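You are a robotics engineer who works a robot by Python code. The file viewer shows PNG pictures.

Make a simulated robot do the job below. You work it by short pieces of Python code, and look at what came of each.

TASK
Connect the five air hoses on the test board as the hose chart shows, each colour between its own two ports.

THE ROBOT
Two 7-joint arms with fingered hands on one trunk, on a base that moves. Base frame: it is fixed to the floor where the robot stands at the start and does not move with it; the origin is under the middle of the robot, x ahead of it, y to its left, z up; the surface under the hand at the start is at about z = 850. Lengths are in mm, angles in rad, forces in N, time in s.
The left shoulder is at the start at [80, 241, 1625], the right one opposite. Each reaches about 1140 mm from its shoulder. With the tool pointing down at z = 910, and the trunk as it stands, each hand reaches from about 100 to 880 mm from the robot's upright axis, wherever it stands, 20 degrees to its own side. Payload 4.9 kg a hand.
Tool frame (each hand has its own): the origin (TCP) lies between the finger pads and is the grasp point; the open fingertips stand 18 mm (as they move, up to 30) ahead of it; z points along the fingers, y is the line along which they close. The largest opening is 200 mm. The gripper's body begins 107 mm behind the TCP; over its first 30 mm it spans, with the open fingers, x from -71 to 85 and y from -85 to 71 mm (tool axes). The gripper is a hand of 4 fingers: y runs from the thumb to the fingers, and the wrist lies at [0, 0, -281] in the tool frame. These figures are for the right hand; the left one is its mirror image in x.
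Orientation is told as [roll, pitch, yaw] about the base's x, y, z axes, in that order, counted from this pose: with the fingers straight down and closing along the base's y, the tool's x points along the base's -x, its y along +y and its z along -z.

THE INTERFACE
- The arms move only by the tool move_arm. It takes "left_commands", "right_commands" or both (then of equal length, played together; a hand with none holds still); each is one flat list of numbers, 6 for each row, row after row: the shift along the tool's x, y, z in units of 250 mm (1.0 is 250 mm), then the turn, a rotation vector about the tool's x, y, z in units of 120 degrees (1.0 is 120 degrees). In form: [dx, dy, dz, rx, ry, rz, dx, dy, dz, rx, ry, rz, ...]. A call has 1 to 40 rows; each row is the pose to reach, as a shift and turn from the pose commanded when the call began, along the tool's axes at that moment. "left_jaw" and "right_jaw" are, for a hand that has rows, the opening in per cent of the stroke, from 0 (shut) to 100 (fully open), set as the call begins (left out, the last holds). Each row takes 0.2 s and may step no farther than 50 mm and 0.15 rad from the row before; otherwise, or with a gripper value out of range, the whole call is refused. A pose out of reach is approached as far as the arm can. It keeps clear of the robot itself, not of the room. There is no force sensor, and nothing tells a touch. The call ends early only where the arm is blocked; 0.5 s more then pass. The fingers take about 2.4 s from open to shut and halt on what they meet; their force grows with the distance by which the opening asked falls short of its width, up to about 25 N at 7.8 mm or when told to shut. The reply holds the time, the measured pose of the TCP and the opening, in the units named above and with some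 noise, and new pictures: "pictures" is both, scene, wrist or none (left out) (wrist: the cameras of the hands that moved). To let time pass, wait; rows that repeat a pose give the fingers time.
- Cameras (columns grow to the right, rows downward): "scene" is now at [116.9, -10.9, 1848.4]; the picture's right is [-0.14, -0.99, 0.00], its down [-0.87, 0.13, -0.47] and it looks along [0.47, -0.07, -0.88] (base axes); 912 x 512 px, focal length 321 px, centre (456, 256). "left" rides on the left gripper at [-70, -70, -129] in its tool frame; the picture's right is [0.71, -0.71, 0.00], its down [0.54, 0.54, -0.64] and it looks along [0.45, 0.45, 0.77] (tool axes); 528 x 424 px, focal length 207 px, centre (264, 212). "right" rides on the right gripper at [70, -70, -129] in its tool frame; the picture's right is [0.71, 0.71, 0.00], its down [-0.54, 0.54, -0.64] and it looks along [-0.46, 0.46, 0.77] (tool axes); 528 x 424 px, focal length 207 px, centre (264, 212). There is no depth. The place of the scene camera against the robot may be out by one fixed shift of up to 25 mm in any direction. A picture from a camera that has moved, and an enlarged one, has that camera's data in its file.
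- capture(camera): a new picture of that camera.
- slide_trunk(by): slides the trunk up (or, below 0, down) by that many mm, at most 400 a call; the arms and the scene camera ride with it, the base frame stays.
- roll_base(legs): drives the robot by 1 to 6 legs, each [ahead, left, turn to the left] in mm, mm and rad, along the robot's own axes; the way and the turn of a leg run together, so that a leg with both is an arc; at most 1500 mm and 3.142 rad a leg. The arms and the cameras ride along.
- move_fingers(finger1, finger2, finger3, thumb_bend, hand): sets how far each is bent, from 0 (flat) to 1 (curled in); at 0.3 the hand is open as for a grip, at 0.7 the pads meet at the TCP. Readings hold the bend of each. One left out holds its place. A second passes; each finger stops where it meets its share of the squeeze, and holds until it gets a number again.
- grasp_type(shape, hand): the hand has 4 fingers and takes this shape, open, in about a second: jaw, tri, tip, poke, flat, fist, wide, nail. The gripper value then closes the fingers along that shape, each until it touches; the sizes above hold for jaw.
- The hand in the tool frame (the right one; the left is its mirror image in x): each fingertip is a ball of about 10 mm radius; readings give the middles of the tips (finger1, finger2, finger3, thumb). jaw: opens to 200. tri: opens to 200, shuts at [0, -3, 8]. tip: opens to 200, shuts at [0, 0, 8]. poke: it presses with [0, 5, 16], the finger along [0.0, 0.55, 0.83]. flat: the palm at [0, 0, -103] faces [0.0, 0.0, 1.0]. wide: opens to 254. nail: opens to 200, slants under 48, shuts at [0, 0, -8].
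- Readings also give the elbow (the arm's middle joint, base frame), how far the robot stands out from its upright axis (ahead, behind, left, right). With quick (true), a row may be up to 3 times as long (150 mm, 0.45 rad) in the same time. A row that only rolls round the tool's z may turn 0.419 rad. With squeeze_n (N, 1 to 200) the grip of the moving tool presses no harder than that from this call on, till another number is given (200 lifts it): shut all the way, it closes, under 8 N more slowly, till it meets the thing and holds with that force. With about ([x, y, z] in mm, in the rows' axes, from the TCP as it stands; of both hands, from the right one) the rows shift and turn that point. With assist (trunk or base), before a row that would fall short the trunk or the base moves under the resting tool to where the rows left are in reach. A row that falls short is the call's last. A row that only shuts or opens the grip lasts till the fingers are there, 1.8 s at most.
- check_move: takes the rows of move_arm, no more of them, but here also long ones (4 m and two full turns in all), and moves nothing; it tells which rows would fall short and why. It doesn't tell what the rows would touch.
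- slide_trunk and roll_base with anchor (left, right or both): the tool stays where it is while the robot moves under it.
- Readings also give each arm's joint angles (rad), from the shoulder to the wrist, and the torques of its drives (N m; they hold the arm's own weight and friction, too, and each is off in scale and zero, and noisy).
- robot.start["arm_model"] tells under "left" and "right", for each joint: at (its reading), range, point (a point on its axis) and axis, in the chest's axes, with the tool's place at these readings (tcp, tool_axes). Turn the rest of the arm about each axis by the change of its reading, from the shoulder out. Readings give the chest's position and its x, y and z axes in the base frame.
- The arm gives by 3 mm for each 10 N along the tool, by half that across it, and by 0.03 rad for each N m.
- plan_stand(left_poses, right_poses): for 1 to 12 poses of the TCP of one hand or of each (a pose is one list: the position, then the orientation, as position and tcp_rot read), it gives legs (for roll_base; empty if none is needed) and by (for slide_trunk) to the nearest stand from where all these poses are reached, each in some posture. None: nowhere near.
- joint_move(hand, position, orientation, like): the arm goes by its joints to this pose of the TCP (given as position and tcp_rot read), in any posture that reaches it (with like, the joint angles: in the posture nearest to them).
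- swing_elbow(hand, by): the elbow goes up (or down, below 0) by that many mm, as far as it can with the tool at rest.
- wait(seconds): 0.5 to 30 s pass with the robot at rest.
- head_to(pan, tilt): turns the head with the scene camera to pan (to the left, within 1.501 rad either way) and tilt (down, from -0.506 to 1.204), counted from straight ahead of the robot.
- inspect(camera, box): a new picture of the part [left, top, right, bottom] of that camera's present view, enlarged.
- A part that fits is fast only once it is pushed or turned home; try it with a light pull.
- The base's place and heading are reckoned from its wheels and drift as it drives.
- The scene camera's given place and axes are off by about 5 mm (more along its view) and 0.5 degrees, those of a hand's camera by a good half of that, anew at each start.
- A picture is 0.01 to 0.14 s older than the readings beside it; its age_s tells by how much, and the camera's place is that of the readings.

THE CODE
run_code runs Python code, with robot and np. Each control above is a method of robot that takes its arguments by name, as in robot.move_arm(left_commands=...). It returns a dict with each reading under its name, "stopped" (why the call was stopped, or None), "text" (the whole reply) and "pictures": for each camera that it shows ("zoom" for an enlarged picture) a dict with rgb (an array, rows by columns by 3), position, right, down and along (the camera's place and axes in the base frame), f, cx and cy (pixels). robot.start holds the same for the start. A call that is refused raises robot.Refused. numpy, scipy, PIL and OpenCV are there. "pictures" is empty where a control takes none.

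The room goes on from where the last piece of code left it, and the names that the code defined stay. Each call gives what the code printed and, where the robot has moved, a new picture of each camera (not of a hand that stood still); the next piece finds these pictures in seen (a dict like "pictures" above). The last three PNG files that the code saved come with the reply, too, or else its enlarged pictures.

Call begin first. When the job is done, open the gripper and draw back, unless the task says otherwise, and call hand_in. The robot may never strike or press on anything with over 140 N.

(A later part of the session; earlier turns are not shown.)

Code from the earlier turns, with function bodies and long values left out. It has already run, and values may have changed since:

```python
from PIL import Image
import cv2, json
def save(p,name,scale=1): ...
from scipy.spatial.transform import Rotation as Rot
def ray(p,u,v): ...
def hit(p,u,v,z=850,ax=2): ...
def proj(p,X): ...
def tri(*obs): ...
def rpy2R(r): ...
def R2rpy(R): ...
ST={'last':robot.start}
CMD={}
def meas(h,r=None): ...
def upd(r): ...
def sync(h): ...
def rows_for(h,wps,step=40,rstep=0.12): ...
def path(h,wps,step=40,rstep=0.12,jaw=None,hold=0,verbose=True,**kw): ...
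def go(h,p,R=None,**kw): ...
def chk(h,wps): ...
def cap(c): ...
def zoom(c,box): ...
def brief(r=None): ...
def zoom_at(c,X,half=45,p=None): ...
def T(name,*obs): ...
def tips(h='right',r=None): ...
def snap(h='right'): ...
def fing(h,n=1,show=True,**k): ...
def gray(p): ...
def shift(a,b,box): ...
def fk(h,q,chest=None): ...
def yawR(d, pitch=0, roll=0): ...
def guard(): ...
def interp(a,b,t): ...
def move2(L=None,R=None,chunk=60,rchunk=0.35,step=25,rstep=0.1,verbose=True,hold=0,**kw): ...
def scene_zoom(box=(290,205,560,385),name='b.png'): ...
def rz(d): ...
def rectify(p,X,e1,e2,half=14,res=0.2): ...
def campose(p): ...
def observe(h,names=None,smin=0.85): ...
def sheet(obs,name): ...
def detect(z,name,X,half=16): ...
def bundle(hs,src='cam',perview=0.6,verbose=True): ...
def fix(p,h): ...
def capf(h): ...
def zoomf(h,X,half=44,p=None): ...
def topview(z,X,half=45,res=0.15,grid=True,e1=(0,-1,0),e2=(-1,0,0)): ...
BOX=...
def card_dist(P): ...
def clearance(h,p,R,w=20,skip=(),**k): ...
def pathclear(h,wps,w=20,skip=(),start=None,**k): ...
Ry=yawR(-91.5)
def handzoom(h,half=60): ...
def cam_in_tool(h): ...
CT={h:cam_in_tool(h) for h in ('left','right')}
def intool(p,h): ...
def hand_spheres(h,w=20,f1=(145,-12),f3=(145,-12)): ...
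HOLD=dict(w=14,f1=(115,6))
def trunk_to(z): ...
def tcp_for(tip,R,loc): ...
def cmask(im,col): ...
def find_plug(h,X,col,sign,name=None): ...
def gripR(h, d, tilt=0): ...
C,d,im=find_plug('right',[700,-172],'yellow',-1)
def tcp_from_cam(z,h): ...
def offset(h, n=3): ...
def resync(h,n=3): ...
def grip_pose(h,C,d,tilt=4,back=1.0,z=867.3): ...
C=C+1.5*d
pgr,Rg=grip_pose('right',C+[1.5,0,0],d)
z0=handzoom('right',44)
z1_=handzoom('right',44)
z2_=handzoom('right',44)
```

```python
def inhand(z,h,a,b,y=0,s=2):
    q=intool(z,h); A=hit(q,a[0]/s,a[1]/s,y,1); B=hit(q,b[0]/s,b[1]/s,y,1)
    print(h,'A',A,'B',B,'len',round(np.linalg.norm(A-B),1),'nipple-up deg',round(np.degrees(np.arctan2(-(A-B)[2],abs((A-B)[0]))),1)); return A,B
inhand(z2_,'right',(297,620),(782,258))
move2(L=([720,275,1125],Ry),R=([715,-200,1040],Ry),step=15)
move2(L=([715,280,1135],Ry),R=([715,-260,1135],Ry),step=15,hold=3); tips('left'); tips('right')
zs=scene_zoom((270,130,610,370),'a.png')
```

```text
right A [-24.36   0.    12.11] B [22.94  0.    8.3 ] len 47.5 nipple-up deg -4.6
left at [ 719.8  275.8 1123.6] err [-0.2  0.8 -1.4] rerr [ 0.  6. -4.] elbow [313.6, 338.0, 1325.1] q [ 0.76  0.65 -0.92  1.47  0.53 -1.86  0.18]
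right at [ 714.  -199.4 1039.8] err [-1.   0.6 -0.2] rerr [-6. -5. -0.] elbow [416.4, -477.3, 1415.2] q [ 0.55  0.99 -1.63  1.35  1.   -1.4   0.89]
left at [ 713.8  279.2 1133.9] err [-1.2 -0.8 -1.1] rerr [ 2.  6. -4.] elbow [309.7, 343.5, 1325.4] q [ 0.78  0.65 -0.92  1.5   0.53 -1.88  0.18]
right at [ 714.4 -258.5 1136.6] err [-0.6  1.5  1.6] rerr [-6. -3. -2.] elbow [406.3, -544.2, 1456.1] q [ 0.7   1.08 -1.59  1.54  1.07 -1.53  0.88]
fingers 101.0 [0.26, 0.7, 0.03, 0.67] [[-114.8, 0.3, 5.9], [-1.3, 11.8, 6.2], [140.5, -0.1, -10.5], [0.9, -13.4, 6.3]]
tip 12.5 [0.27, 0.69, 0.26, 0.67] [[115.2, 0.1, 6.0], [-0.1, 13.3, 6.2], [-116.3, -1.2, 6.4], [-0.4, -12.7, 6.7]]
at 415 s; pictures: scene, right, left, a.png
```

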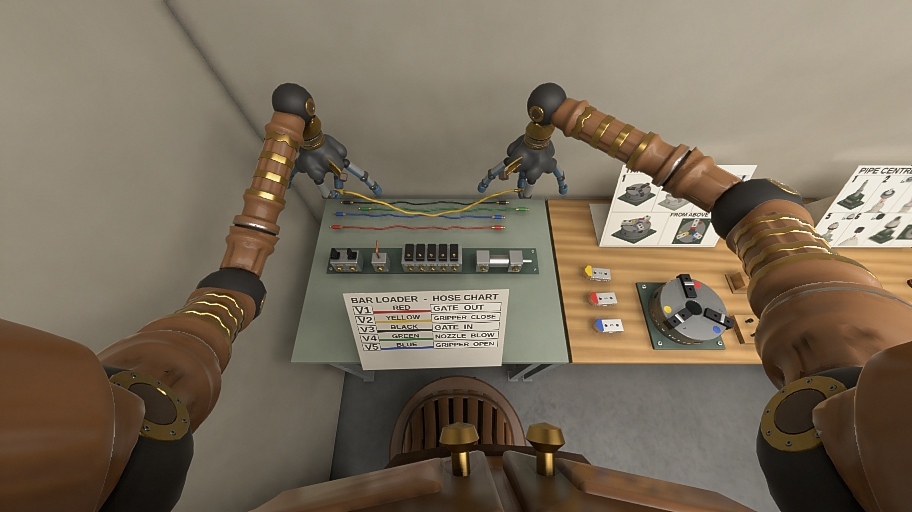

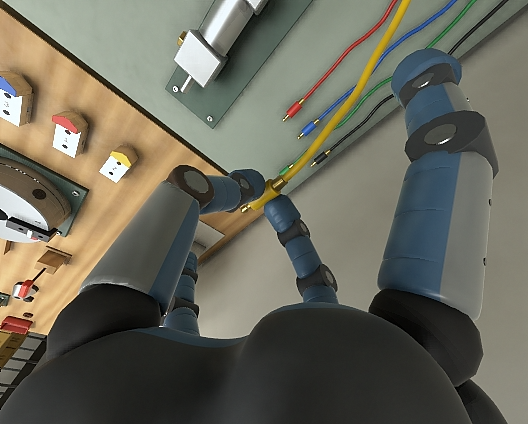

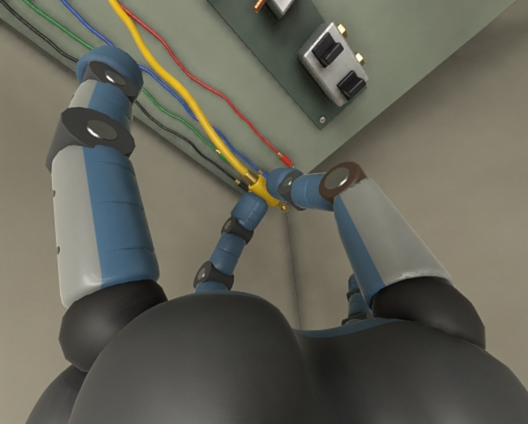

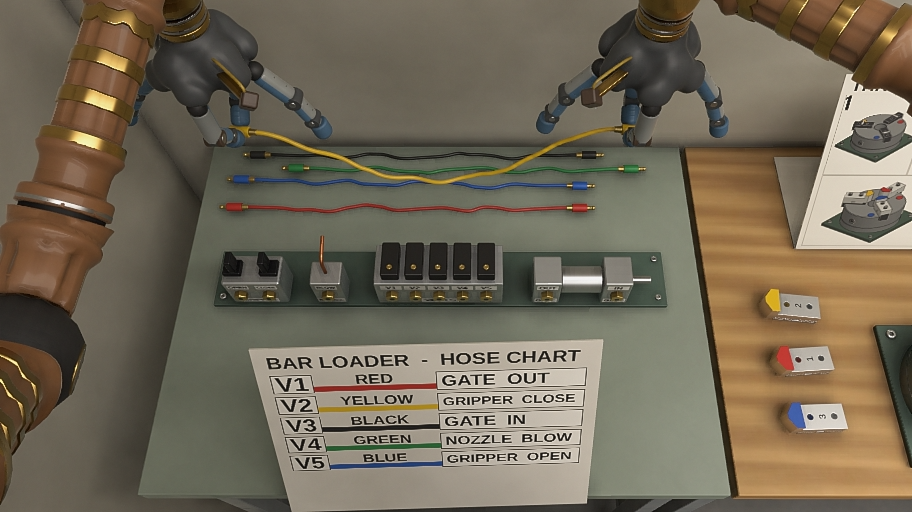

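```python
def trunk_to(z):
    d=z-ST['last']['chest position'][2]
    while abs(d)>8:
        s=float(np.clip(d,-70,70)); r=upd(robot.slide_trunk(by=s,anchor='both')); guard()
        if r['stopped']: print('trunk stopped',r['stopped']); break
        d=z-ST['last']['chest position'][2]
    upd(robot.wait(seconds=0.5)); sync('left'); sync('right'); brief()
trunk_to(1760)
wl=[([555,280,1135],Ry),([555,281,1100],yawR(-140)),([545,281,1050],yawR(-180))]
wr=[([555,-260,1135],Ry),([555,-160,1100],yawR(-40)),([545,0,1050],yawR(0))]
print(pathclear('left',wl,**HOLD)); print(pathclear('right',wr,**HOLD))
move2(L=wl[0],R=wr[0],step=15)
move2(L=wl[1],R=wr[1],step=15,rstep=0.08,hold=2); tips('left'); tips('right')
zs=scene_zoom((270,160,610,400),'a.png')
```

```text
left_elbow [298.7, 327.1, 1403.3]; right_elbow [396.0, -519.5, 1515.6]; stands out [786.0, 300.0, 512.0, 528.0]; robot x, y, heading [1.8, -81.2, 0.001]; chest position [7.7, -79.1, 1760.5]; 
[(38.0, 'card', np.str_('f1')), (71.0, 'jaws', np.str_('th')), (96.1, 'tube', np.str_('f2')), (102.5, 'leftwall', np.str_('f3'))]
[(22.4, 'card', np.str_('f1')), (89.1, 'coil', np.str_('f2')), (108.1, 'man', np.str_('f2')), (117.1, 'backwall', np.str_('palm'))]
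left at [ 554.4  278.9 1132.3] err [-0.6 -1.1 -2.7] rerr [-1. -3. -3.] elbow [146.1, 241.5, 1324.7] q [ 1.25  0.18 -1.12  1.82  0.17 -1.88 -0.11]
right at [ 553.  -259.5 1134.8] err [-2.   0.5 -0.2] rerr [ 1.  2. -0.] elbow [306.3, -590.9, 1481.3] q [ 0.99  0.92 -1.91  1.85  0.86 -1.48  1.03]
left at [ 555.5  283.5 1099.4] err [ 0.5  2.5 -0.6] rerr [-2. -2.  4.] elbow [139.7, 268.0, 1329.2] q [ 1.4   0.24 -1.34  1.74  0.24 -1.79 -0.88]
right at [ 553.3 -159.7 1101. ] err [-1.7  0.3  1. ] rerr [4. 3. 1.] elbow [391.3, -523.8, 1510.9] q [ 0.68  1.01 -1.97  1.72  0.94 -1.32  0.37]
fingers 100.5 [0.26, 0.73, 0.03, 0.68] [[-114.8, 0.3, 5.9], [-1.8, 5.5, 2.6], [140.5, -0.1, -10.5], [-0.2, -8.0, 3.2]]
tip 12.4 [0.27, 0.69, 0.26, 0.67] [[115.2, 0.1, 6.0], [-0.1, 13.3, 6.2], [-116.3, -1.2, 6.4], [-0.4, -12.7, 6.7]]
at 431 s; pictures: scene, right, left, a.png
```

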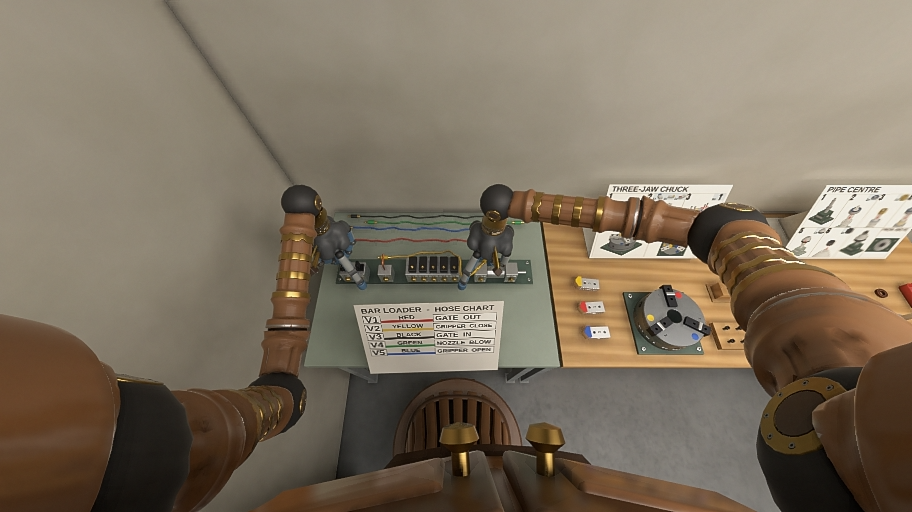

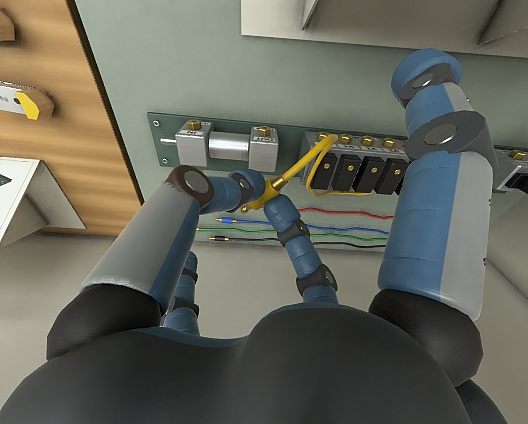

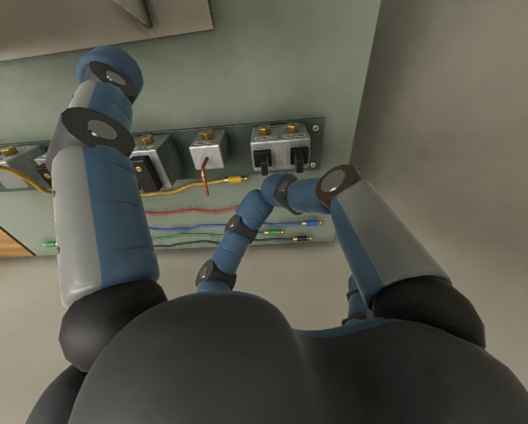

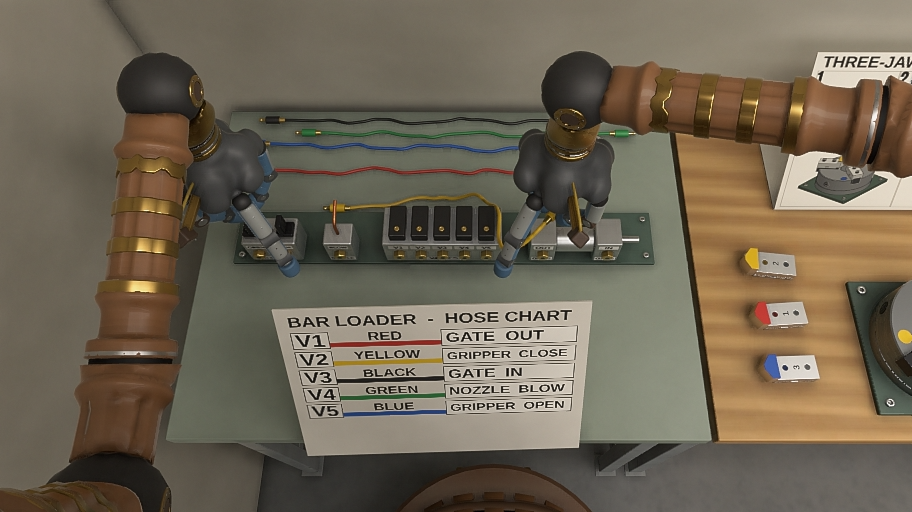

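```python
z3_=handzoom('right',44); save(z3_,'b.png',2)
upd(robot.grasp_type(shape='tip',hand='left'))
move2(L=([700,230,1090],yawR(-90)),left_jaw=15,hold=6); upd(robot.wait(seconds=0.5))
X=np.array([680,205,857.5]); z=zoomf('left',X,60); save(dict(rgb=topview(z,X,70,0.2)),'a.png')
```

```text
left at [ 700.6  230.6 1087.6] err [ 0.6  0.6 -2.4] rerr [ 2. -8.  2.] elbow [281.3, 296.0, 1384.0] q [ 0.72  0.51 -0.95  1.32  0.4  -1.62  0.2 ]
at 438 s; pictures: scene, left, b.png, a.png
```

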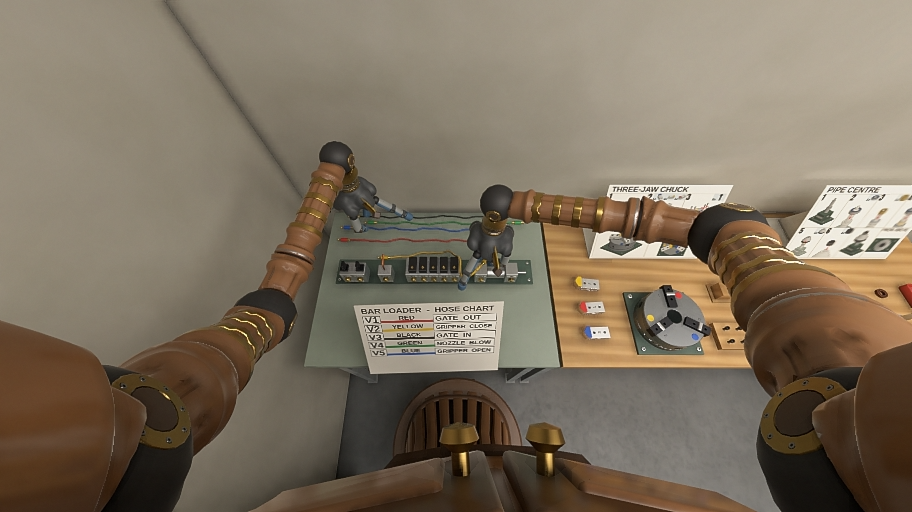

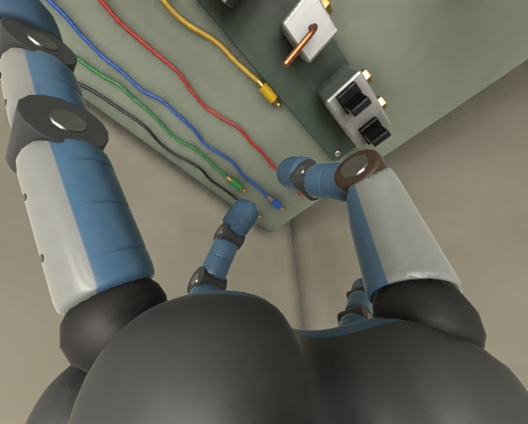

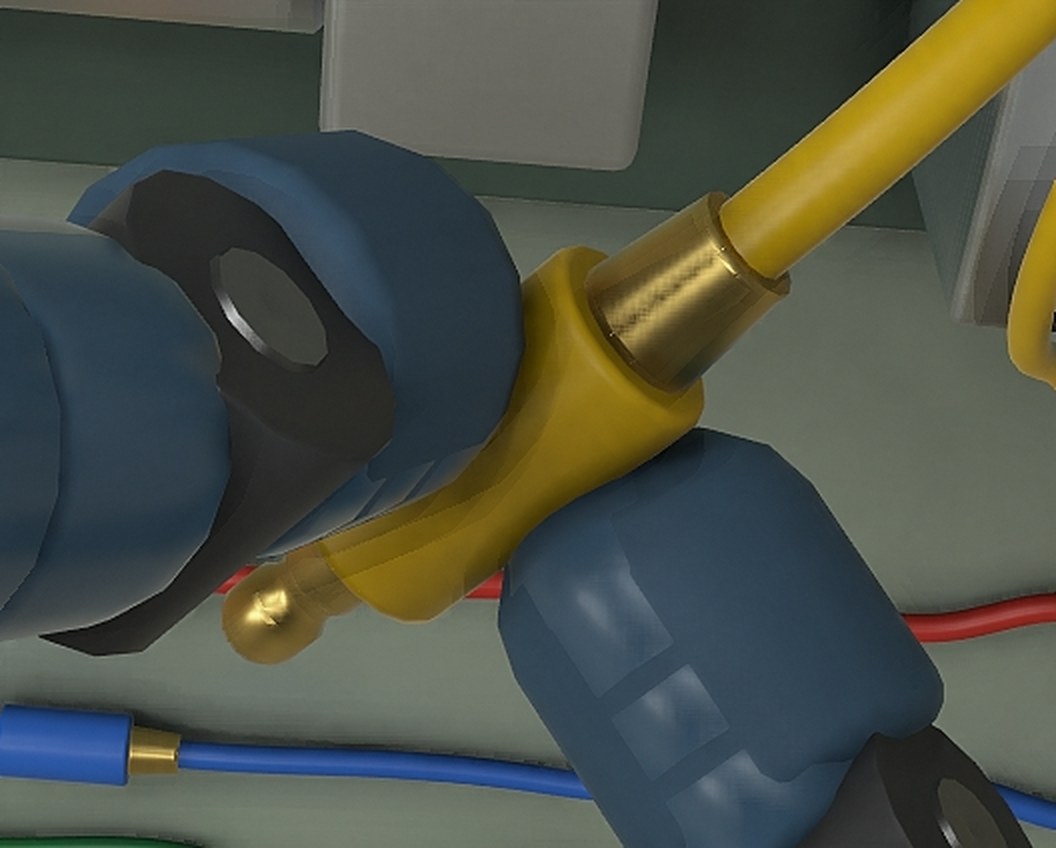

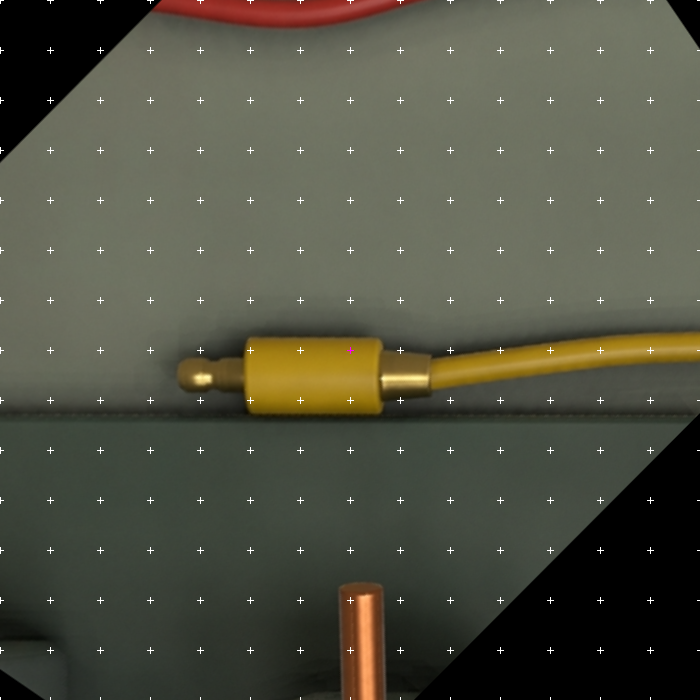

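```python
move2(L=([690,270,1120],yawR(-120)),verbose=False)
w=[([600,-160,1200],yawR(-70,pitch=-15)),([760,-170,1260],yawR(-90,pitch=-35)),([830,-200,1300],yawR(-90,pitch=-40)),([830,-300,1300],yawR(-90,pitch=-40))]
print(pathclear('right',w,**HOLD)); chk('right',w)
for x in w[:3]: move2(R=x,step=15,rstep=0.06)
tips(); zs=scene_zoom((270,130,610,370),'a.png')
```

```text
[(43.2, 'backwall', np.str_('f2')), (48.6, 'card', np.str_('f1')), (149.6, 'coil', np.str_('f2')), (154.7, 'cylO', np.str_('f2'))]
every row is in reach
right fingertips at the last pose, as now bent (base frame): [[833.0, -186.0, 1296.0], [844.0, -301.0, 1302.0], [833.0, -417.0, 1294.0], [824.0, -301.0, 1286.0]]
right at [ 599.1 -160.2 1201.4] err [-0.9 -0.2  1.4] rerr [ 4. -0. -3.] elbow [368.9, -546.1, 1501.8] q [ 0.77  0.98 -1.86  1.95  0.67 -1.48  0.94]
right at [ 759.1 -170.2 1261.1] err [-0.9 -0.2  1.1] rerr [ 9.  3. -0.] elbow [380.0, -526.6, 1495.6] q [ 0.72  0.95 -1.68  1.81  0.39 -1.35  1.16]
right at [ 829.3 -201.6 1300.5] err [-0.7 -1.6  0.5] rerr [4. 6. 2.] elbow [391.4, -535.2, 1525.8] q [ 0.7   1.01 -1.62  1.72  0.41 -1.25  1.1 ]
tip 12.4 [0.27, 0.69, 0.26, 0.67] [[115.2, 0.1, 6.0], [-0.1, 13.3, 6.2], [-116.3, -1.2, 6.4], [-0.4, -12.7, 6.7]]
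at 449 s; pictures: scene, right, left, a.png
```

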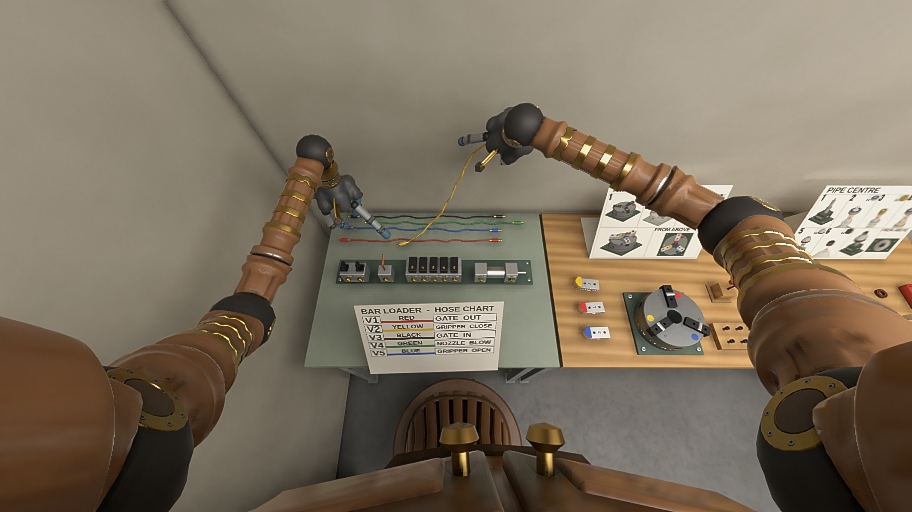

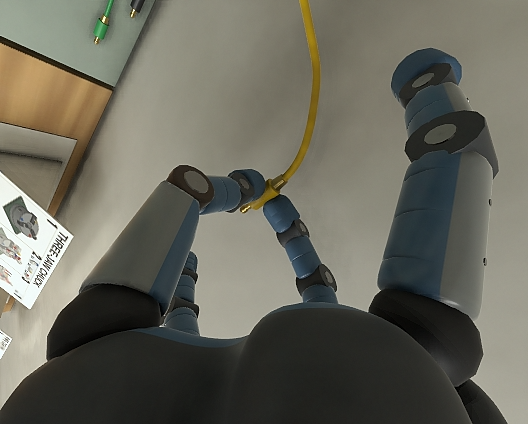

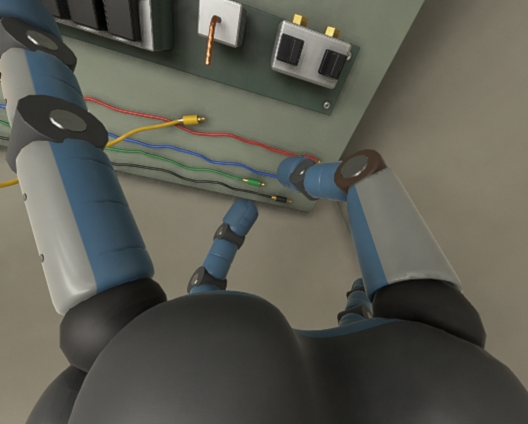

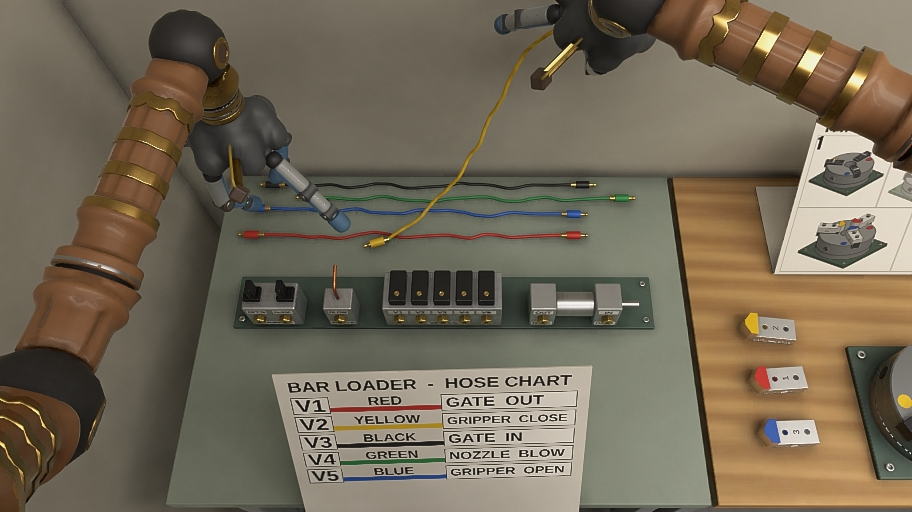

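```python
move2(R=([720,-200,1270],yawR(-90,pitch=-35)),step=15,verbose=False)
move2(R=([700,-250,1100],yawR(-90)),step=15,rstep=0.06)
trunk_to(1665)
move2(L=([725,150,990],yawR(-105)),hold=2); upd(robot.wait(seconds=0.7))
C,d,im=find_plug('left',[730,145],'yellow',+1)
z=zoomf('left',C,70); save(dict(rgb=np.hstack([topview(z,C,53.3,0.2),im])),'a.png')
```

```text
right at [ 699.3 -251.5 1100. ] err [-0.7 -1.5  0. ] rerr [4. 5. 2.] elbow [380.1, -504.6, 1490.3] q [ 0.67  0.92 -1.65  1.35  0.94 -1.37  0.76]
left_elbow [286.1, 348.1, 1308.8]; right_elbow [394.6, -536.4, 1425.2]; stands out [778.0, 300.0, 510.0, 547.0]; robot x, y, heading [1.8, -81.2, 0.001]; chest position [7.0, -77.5, 1663.1]; 
left at [725.2 149.8 988.4] err [ 0.2 -0.2 -1.6] rerr [ 4. -2. -0.] elbow [324.9, 270.2, 1305.3] q [ 0.55  0.58 -0.98  1.23  0.47 -1.58  0.09]
Traceback (most recent call last):
  File "code48", line 6, in <module>
    C,d,im=find_plug('left',[730,145],'yellow',+1)
           ~~~~~~~~~^^^^^^^^^^^^^^^^^^^^^^^^^^^^^^
  File "code42", line 15, in find_plug
    n,lab,st,cen=cv2.connectedComponentsWithStats(m2); i=1+np.argmax(st[1:,4])
                                                           ~~~~~~~~~^^^^^^^^^^
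ValueError: attempt to get argmax of an empty sequence
at 463 s; pictures: scene, right, left, 632_zoom.png
```

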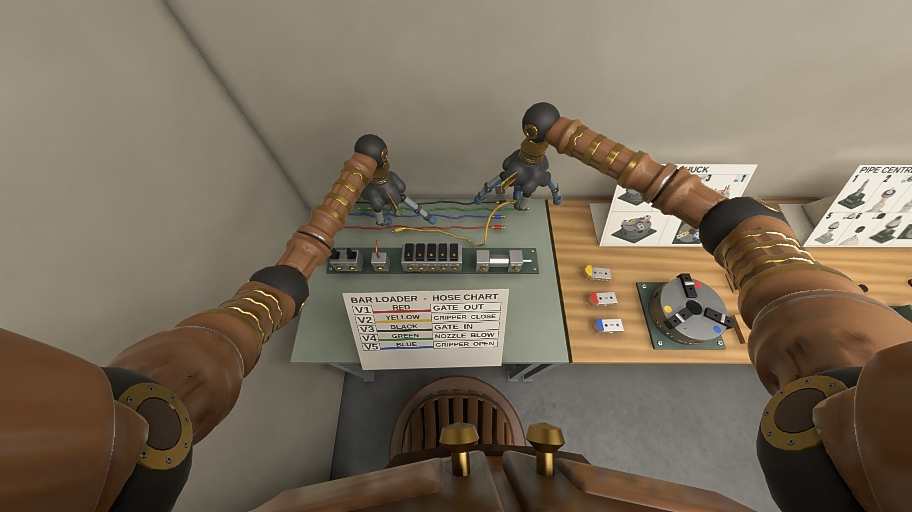

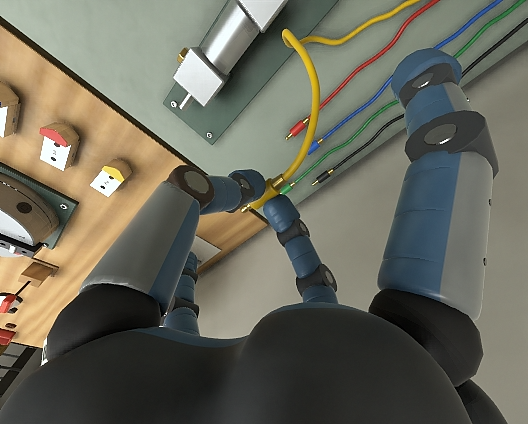

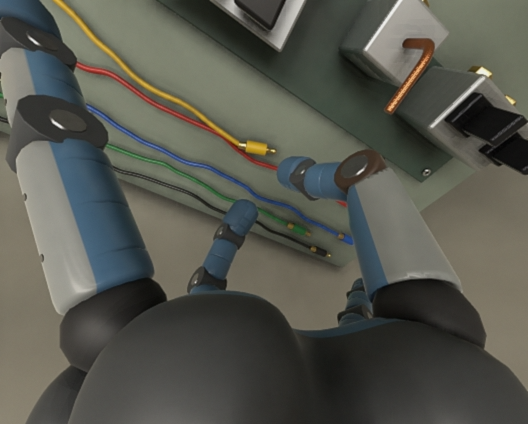

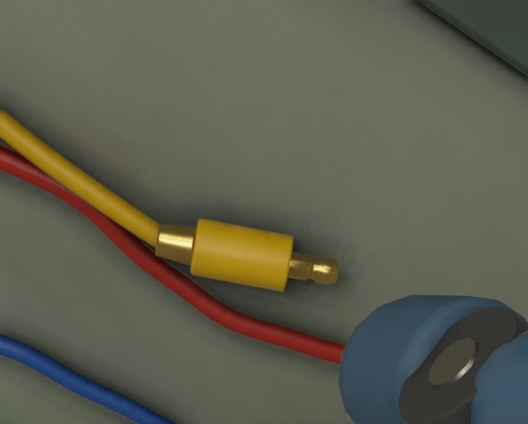

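```python
def cmask(im,col):
    hsv=cv2.cvtColor(im,cv2.COLOR_RGB2HSV).astype(int); H,S,V=hsv[...,0],hsv[...,1],hsv[...,2]
    if col=='yellow': m=(H>=17)&(H<=32)&(S>105)
    if col=='red': m=((H<10)|(H>172))&(S>70)
    if col=='blue': m=(H>=104)&(H<=122)&(S>85)
    if col=='green': m=(H>=52)&(H<=82)&(S>75)&(V>45)
    if col=='black': m=(V<66)&(V>3)&(S<60)
    return m.astype(np.uint8)
C,d,im=find_plug('left',[740,145],'yellow',+1)
z=zoomf('left',C,70); save(dict(rgb=np.hstack([topview(z,C,53.3,0.2),im])),'a.png')
```

```text
left yellow centre [743.44 145.76 857.5 ] dir deg 108.8 size 30.1 16.9
Traceback (most recent call last):
  File "code49", line 11, in <module>
    z=zoomf('left',C,70); save(dict(rgb=np.hstack([topview(z,C,53.3,0.2),im])),'a.png')
                                        ~~~~~~~~~^^^^^^^^^^^^^^^^^^^^^^^^^^^^
ValueError: all the input array dimensions except for the concatenation axis must match exactly, but along dimension 0, the array at index 0 has size 532 and the array at index 1 has size 533
at 463 s; pictures: 635_zoom.png, 637_zoom.png
```

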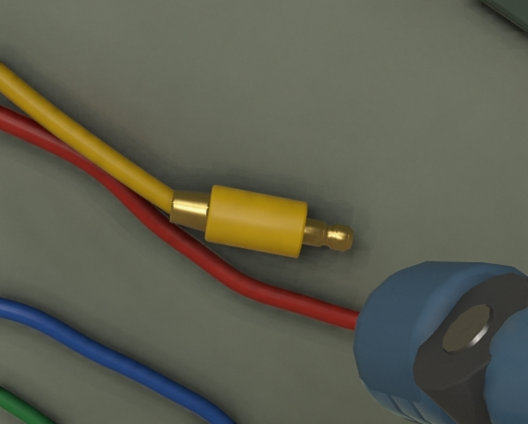

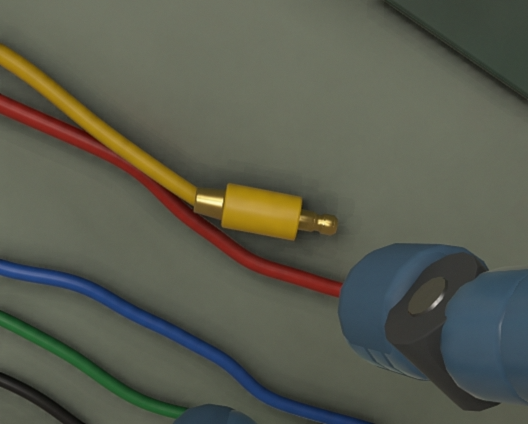

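```python
def look(h,C,col,sign,name='a.png'):
    upd(robot.wait(seconds=0.6)); C,d,im=find_plug(h,C,col,sign)
    z=zoomf(h,C,75); t=topview(z,C,60,0.225); t=cv2.resize(t,im.shape[1::-1]); save(dict(rgb=np.hstack([t,im])),name); return C,d
w=[([727,192,900],yawR(-90)),([727,192,869.5],None),([750,190,869.5],None),([745,190,900],None)]
print(pathclear('left',w,10))
move2(L=w[0],left_jaw=5,hold=4); print(resync('left',2))
move2(L=w[1],step=5); move2(L=w[2],step=4,hold=1); move2(L=w[3],step=8)
move2(L=([738,150,960],yawR(-75)),left_jaw=14,hold=4)
C,d=look('left',C,'yellow',1)
```

```text
[(1.0, 'table', np.str_('f2')), (18.6, 'tube', np.str_('th')), (25.3, 'plate', np.str_('th')), (36.0, 'noz', np.str_('th'))]
left at [727.4 190.9 901. ] err [ 0.4 -1.1  1. ] rerr [3. 0. 3.] elbow [327.9, 260.5, 1303.3] q [ 0.49  0.58 -0.89  0.96  0.45 -1.36  0.22]
(array([ 0.57, -0.22,  0.67]), array([ 0., -0.,  0.]))
left at [726.  190.9 868.6] err [-1.  -1.1 -0.9] rerr [1. 2. 1.] elbow [337.9, 249.8, 1310.6] q [ 0.44  0.6  -0.87  0.83  0.47 -1.27  0.2 ]
left at [749.4 188.8 869.8] err [-0.6 -1.2  0.3] rerr [-1.  5.  1.] elbow [374.8, 232.6, 1335.2] q [ 0.34  0.68 -0.84  0.66  0.52 -1.21  0.18]
left at [745.  190.1 899.4] err [ 0.   0.1 -0.6] rerr [1. 1. 1.] elbow [351.3, 257.5, 1315.9] q [ 0.44  0.63 -0.89  0.86  0.49 -1.32  0.22]
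left at [739.  149.7 960.2] err [ 1.  -0.3  0.2] rerr [ 4. -1. -0.] elbow [336.1, 250.1, 1303.0] q [ 0.45  0.58 -0.85  1.11  0.42 -1.51  0.55]
left yellow centre [759.21 150.45 857.5 ] dir deg 108.4 size 34.9 16.9
at 473 s; pictures: scene, left, a.png
```

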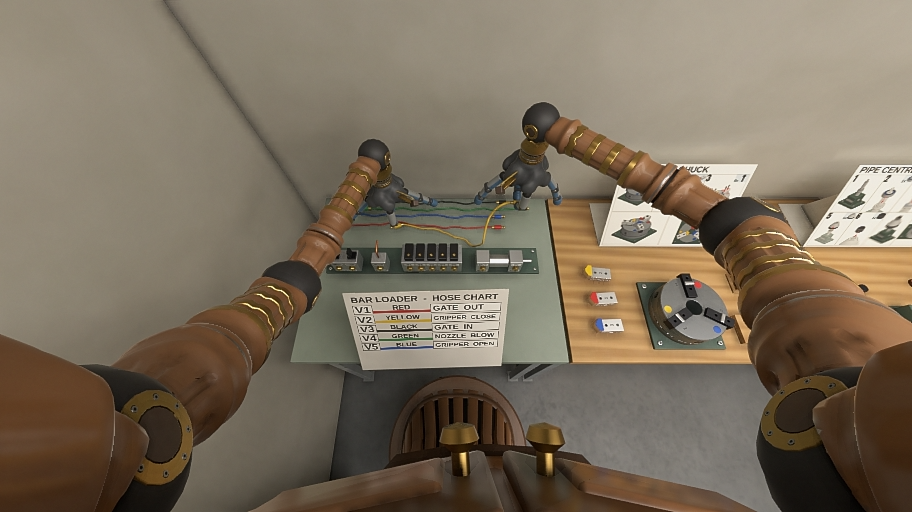

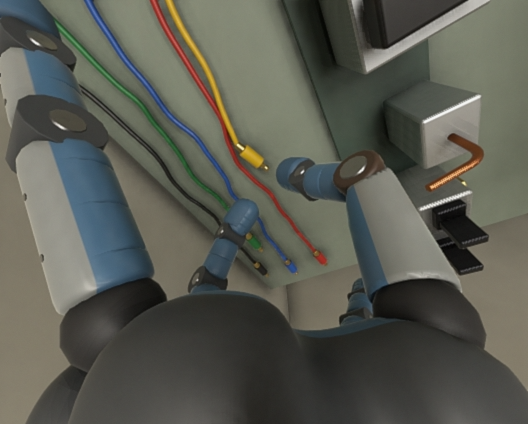

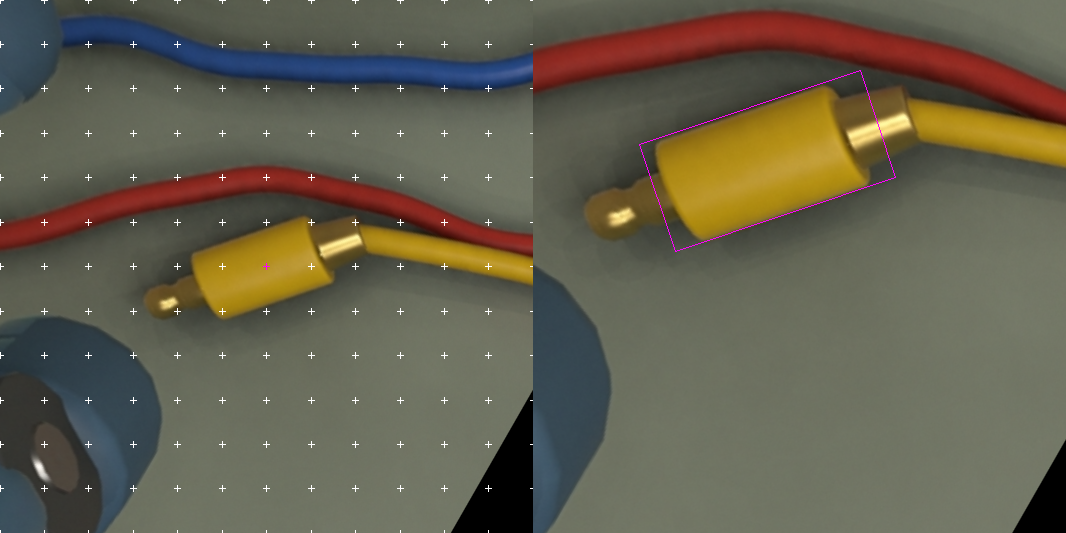

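```python
move2(L=([725,110,1060],yawR(-110)),verbose=False)
move2(R=([680,-300,1200],yawR(-90)),step=15)
move2(R=([680,-370,1200],yawR(-90)),step=10,hold=2)
zs=scene_zoom((290,150,590,320),'a.png')
```

```text
right at [ 679.8 -300.9 1200.9] err [-0.2 -0.9  0.9] rerr [4. 4. 2.] elbow [377.4, -590.2, 1463.7] q [ 0.84  1.1  -1.54  1.74  1.11 -1.66  0.86]
right at [ 679.3 -370.6 1201.4] err [-0.7 -0.6  1.4] rerr [4. 4. 2.] elbow [343.2, -623.1, 1466.5] q [ 0.96  1.11 -1.55  1.73  1.12 -1.65  0.74]
at 482 s; pictures: scene, right, left, a.png
```

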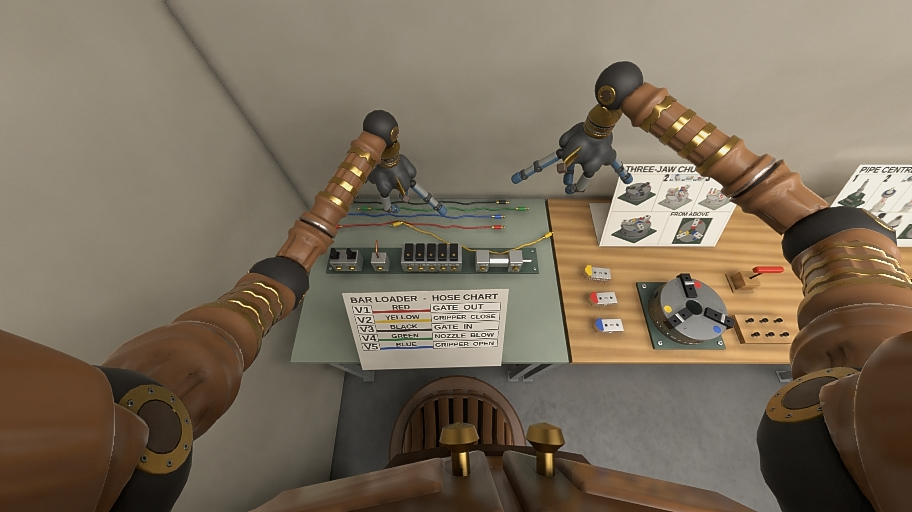

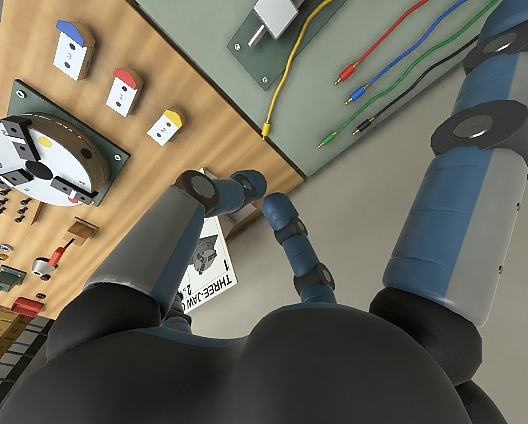

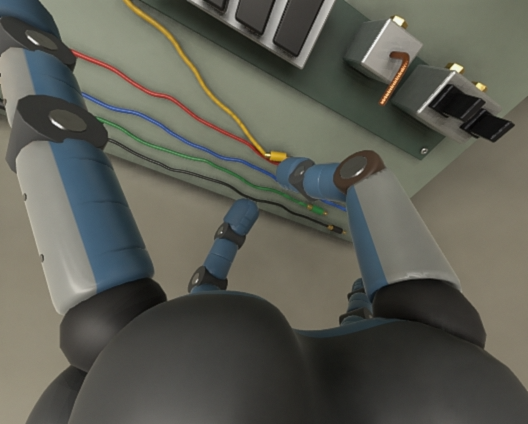

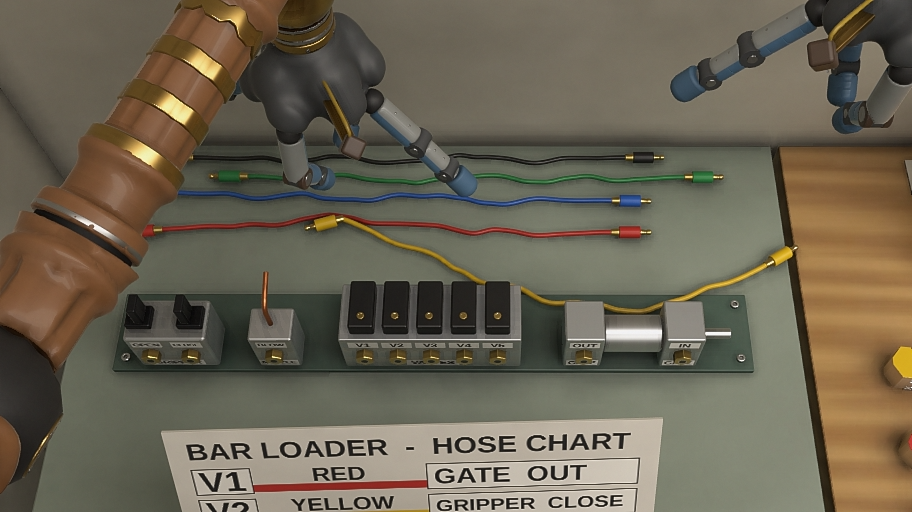

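```python
tips('right')
sc=seen['scene']
print('sign BL',hit(sc,600,247,850),'TL',hit(sc,622,165,1120),'foot',hit(sc,588,203,850))
move2(R=([680,-350,1080],yawR(-60)),right_jaw=15,hold=4)
C,d=look('right',[728,-412],'yellow',-1)
p=capf('right'); save(p,'b.png',2)
```

```text
tip 4.6 [0.0, 0.7, 0.0, 0.69] [[146.6, 0.0, -13.5], [-0.1, 11.0, 7.7], [-146.7, 0.2, -13.0], [1.0, -11.8, 8.3]]
sign BL [ 670.17 -607.28  850.  ] TL [ 814.08 -596.93 1120.  ] foot [ 866.47 -599.98  850.  ]
right at [ 679.1 -349.9 1080.2] err [-0.9  0.1  0.2] rerr [ 4. -3.  1.] elbow [351.4, -600.6, 1439.0] q [ 0.91  1.06 -1.73  1.58  1.05 -1.43  0.23]
right yellow centre [ 716.37 -422.63  857.5 ] dir deg -94.7 size 61.1 33.4
at 485 s; pictures: scene, right, a.png, b.png
```

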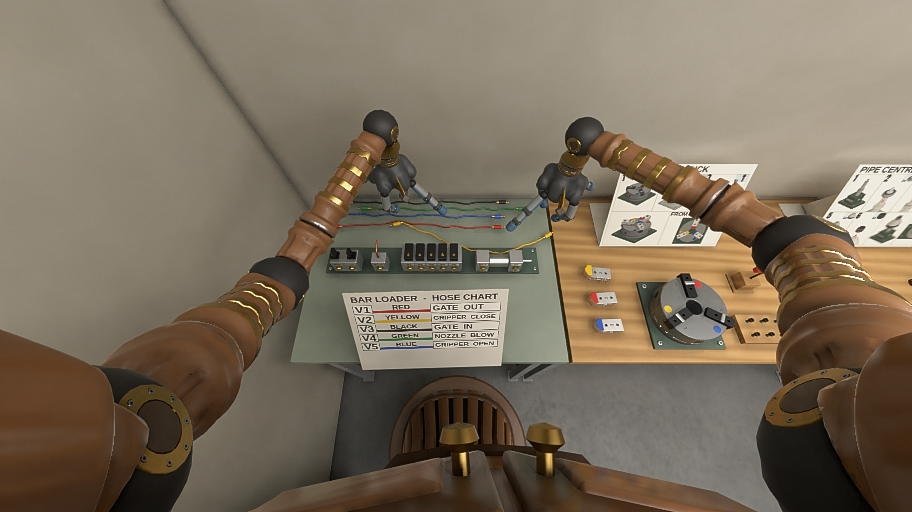

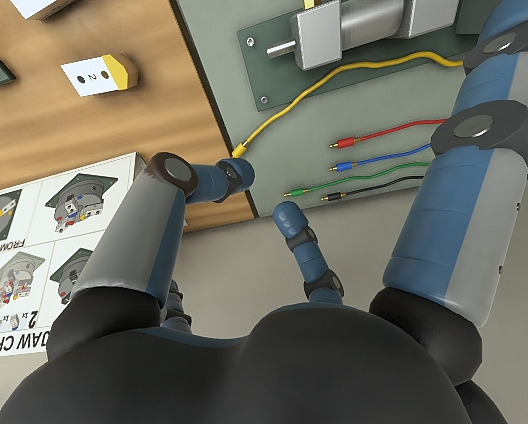

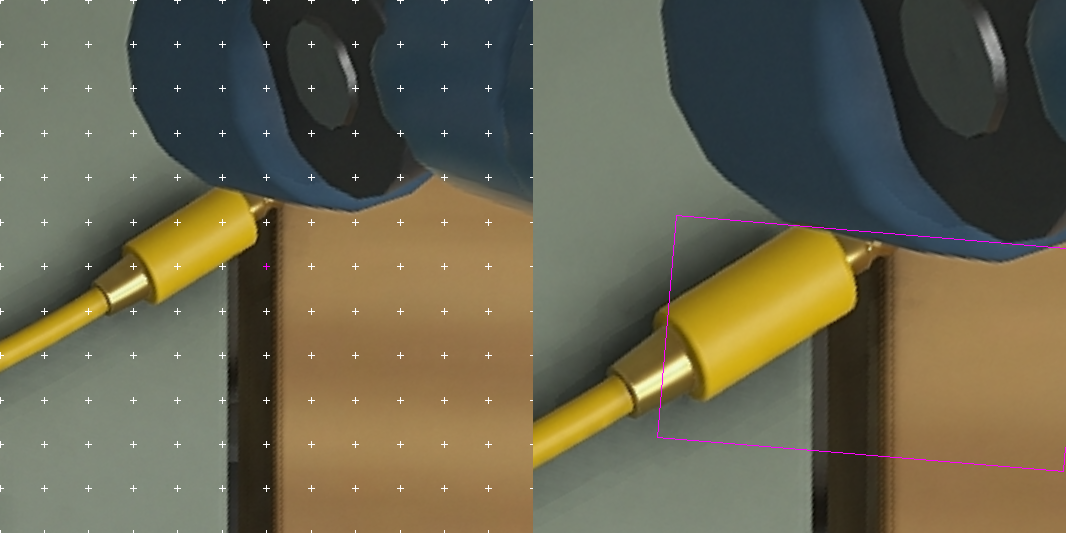

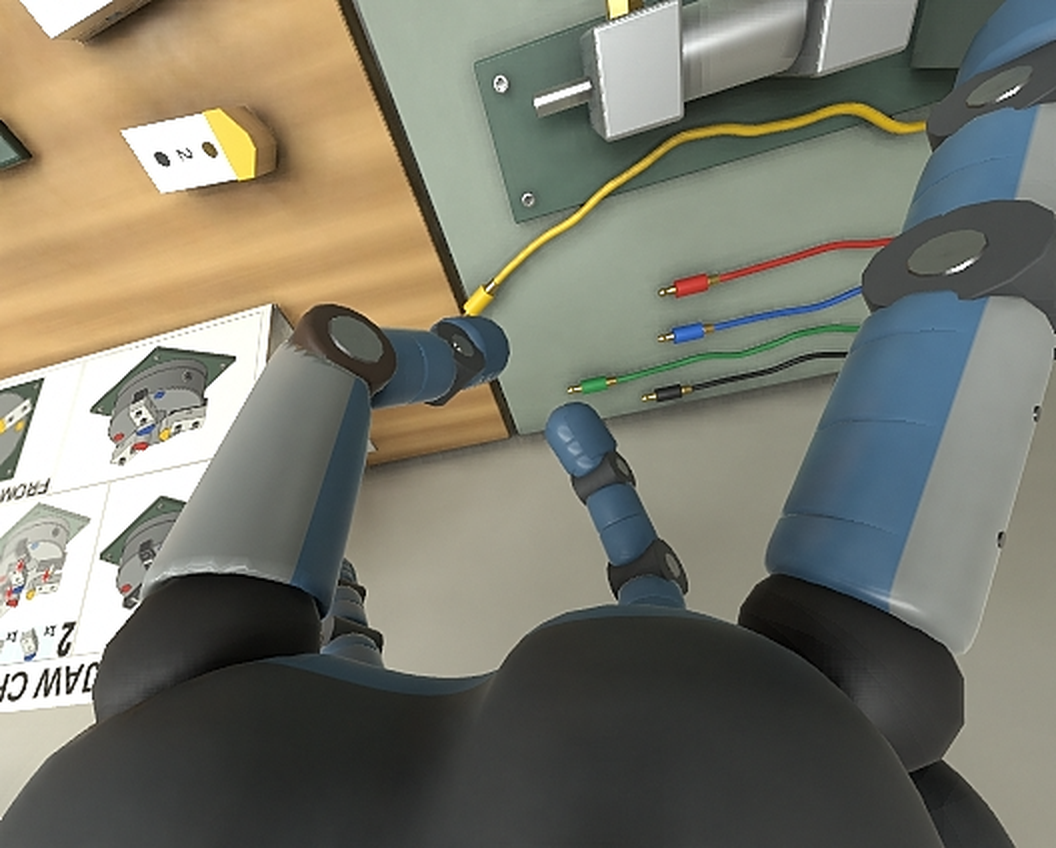

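```python
BOX['sign2']=(660,900,-1000,-585,850,1125)
def find_plug(h,X,col,sign,a0=None):
    X=np.array([X[0],X[1],857.5]); z=zoomf(h,X,55); half,res=40,0.25
    im,g=rectify(z,X,(0,-1,0),(-1,0,0),half,res); m=cmask(im,col).astype(np.float32)
    if col=='yellow':
        hsv=cv2.cvtColor(im,cv2.COLOR_RGB2HSV); m*=(hsv[...,0]>=20)
    m=m*2-1
    k=int(22/res); yy,xx=np.mgrid[-k:k+1,-k:k+1]*res; best=None
    a0=90*sign if a0 is None else a0
    def score(a):
        du,dv=-np.sin(np.radians(a)),-np.cos(np.radians(a)); s=xx*du+yy*dv; t=-xx*dv+yy*du
        ins=np.clip((13.6-np.abs(s))/0.5,0,1)*np.clip((8.0-np.abs(t))/0.5,0,1); out=(np.abs(s)<17)&(np.abs(t)<11.5)&((np.abs(t)>5.5)|(np.abs(s)<13))
        K=(2*ins-1)*out; r=cv2.matchTemplate(m,K.astype(np.float32),cv2.TM_CCORR); _,v,_,loc=cv2.minMaxLoc(r); return v/np.abs(K).sum(),a,loc
    best=max(score(a) for a in np.arange(a0-60,a0+61,4.)); best=max(score(a) for a in np.arange(best[1]-4,best[1]+4.1,0.5))
    v,a,(i,j)=best; C=X+np.array([-g[j+k],-g[i+k],0]); d=np.array([np.cos(np.radians(a)),np.sin(np.radians(a)),0])
    im=cv2.resize(im,(533,533)); f=533/len(g); n=np.array([-d[1],d[0],0])
    pts=[C+s*13.6*d+t*8*n for s,t in((1,1),(1,-1),(-1,-1),(-1,1))]
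    cv2.polylines(im,[np.array([[(half-(p[1]-X[1]))/res*f,(half-(p[0]-X[0]))/res*f] for p in pts]).astype(np.int32)],True,(255,0,255),1)
    print(h,col,'centre',C,'dir',a,'score',round(v,2))
    return C,d,im
Rg=gripR('right',np.array([np.cos(np.radians(-56.6)),np.sin(np.radians(-56.6)),0]),0)
move2(R=([718,-398,960],Rg),hold=2)
C,d=look('right',[721,-405],'yellow',-1)
pgr,Rg=grip_pose('right',C,d,tilt=3,back=0.5,z=866.5)
print(pathclear('right',[(pgr+[0,0,22],Rg),(pgr,Rg)],26))
move2(R=(pgr+[0,0,22],Rg),right_jaw=13,hold=4,squeeze_n=6); print(resync('right'))
move2(R=(pgr+[0,0,6],Rg),step=5,verbose=False); move2(R=(pgr,Rg),step=2,hold=2)
go('right',CMD['right'][0],jaw=0,hold=6); tips()
move2(R=(pgr+[0,0,12],Rg),step=4,verbose=False)
move2(R=(pgr+[0,45,14],Rg),step=6,hold=2); tips()
BOXZ={'right':[220,159,308,230],'left':[220,159,308,230]}
def gz(h): return zoomf_box(h)
def zoomf_box(h): return fix(zoom(h,BOXZ[h]),h)
z0=gz('right'); save(z0,'b.png',2)
```

```text
right at [ 717.9 -399.1  959.1] err [-0.1 -1.1 -0.9] rerr [ 5. -2.  2.] elbow [362.8, -553.4, 1406.7] q [ 0.8   0.97 -1.74  1.17  1.05 -1.21 -0.07]
right yellow centre [ 722.38 -406.62  857.5 ] dir -58.0 score 0.95
[(-2.0, 'table', np.str_('f2')), (2.4, 'plate', np.str_('f1')), (8.4, 'cylI', np.str_('f1')), (30.3, 'rod', np.str_('f1'))]
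right at [ 722.7 -405.4  887.8] err [ 0.81  0.45 -0.69] rerr [ 2. -2.  0.] elbow [371.6, -509.7, 1382.8] q [ 0.7   0.9  -1.74  0.96  1.   -1.08 -0.09]
(array([ 1.38, -0.03, -0.7 ]), array([ 0., -0., -0.]))
right at [ 721.1 -406.6  869.1] err [-0.79 -0.75  2.61] rerr [-6.  2. -2.] elbow [374.9, -497.4, 1378.9] q [ 0.66  0.88 -1.72  0.88  1.   -1.05 -0.12]
right at [ 721.5 -404.2  868.6] err [-0.39  1.65  2.11] rerr [6. 5. 1.] w 11.1 t 495.0
tip 11.1 [0.15, 0.68, 0.21, 0.68] [[132.1, 0.1, -1.5], [-0.2, 15.8, 8.2], [-122.8, 0.2, 2.8], [0.4, -12.2, 8.8]]
right at [ 721.8 -361.4  880.7] err [-0.09 -0.55  0.21] rerr [-2. -1.  1.] elbow [378.3, -487.5, 1378.4] q [ 0.63  0.89 -1.73  0.95  0.98 -1.08 -0.02]
tip 11.0 [0.22, 0.68, 0.26, 0.68] [[121.6, 0.4, 4.4], [-0.2, 15.8, 8.2], [-116.0, 0.2, 5.9], [0.4, -12.2, 8.8]]
at 498 s; pictures: scene, right, a.png, b.png
```

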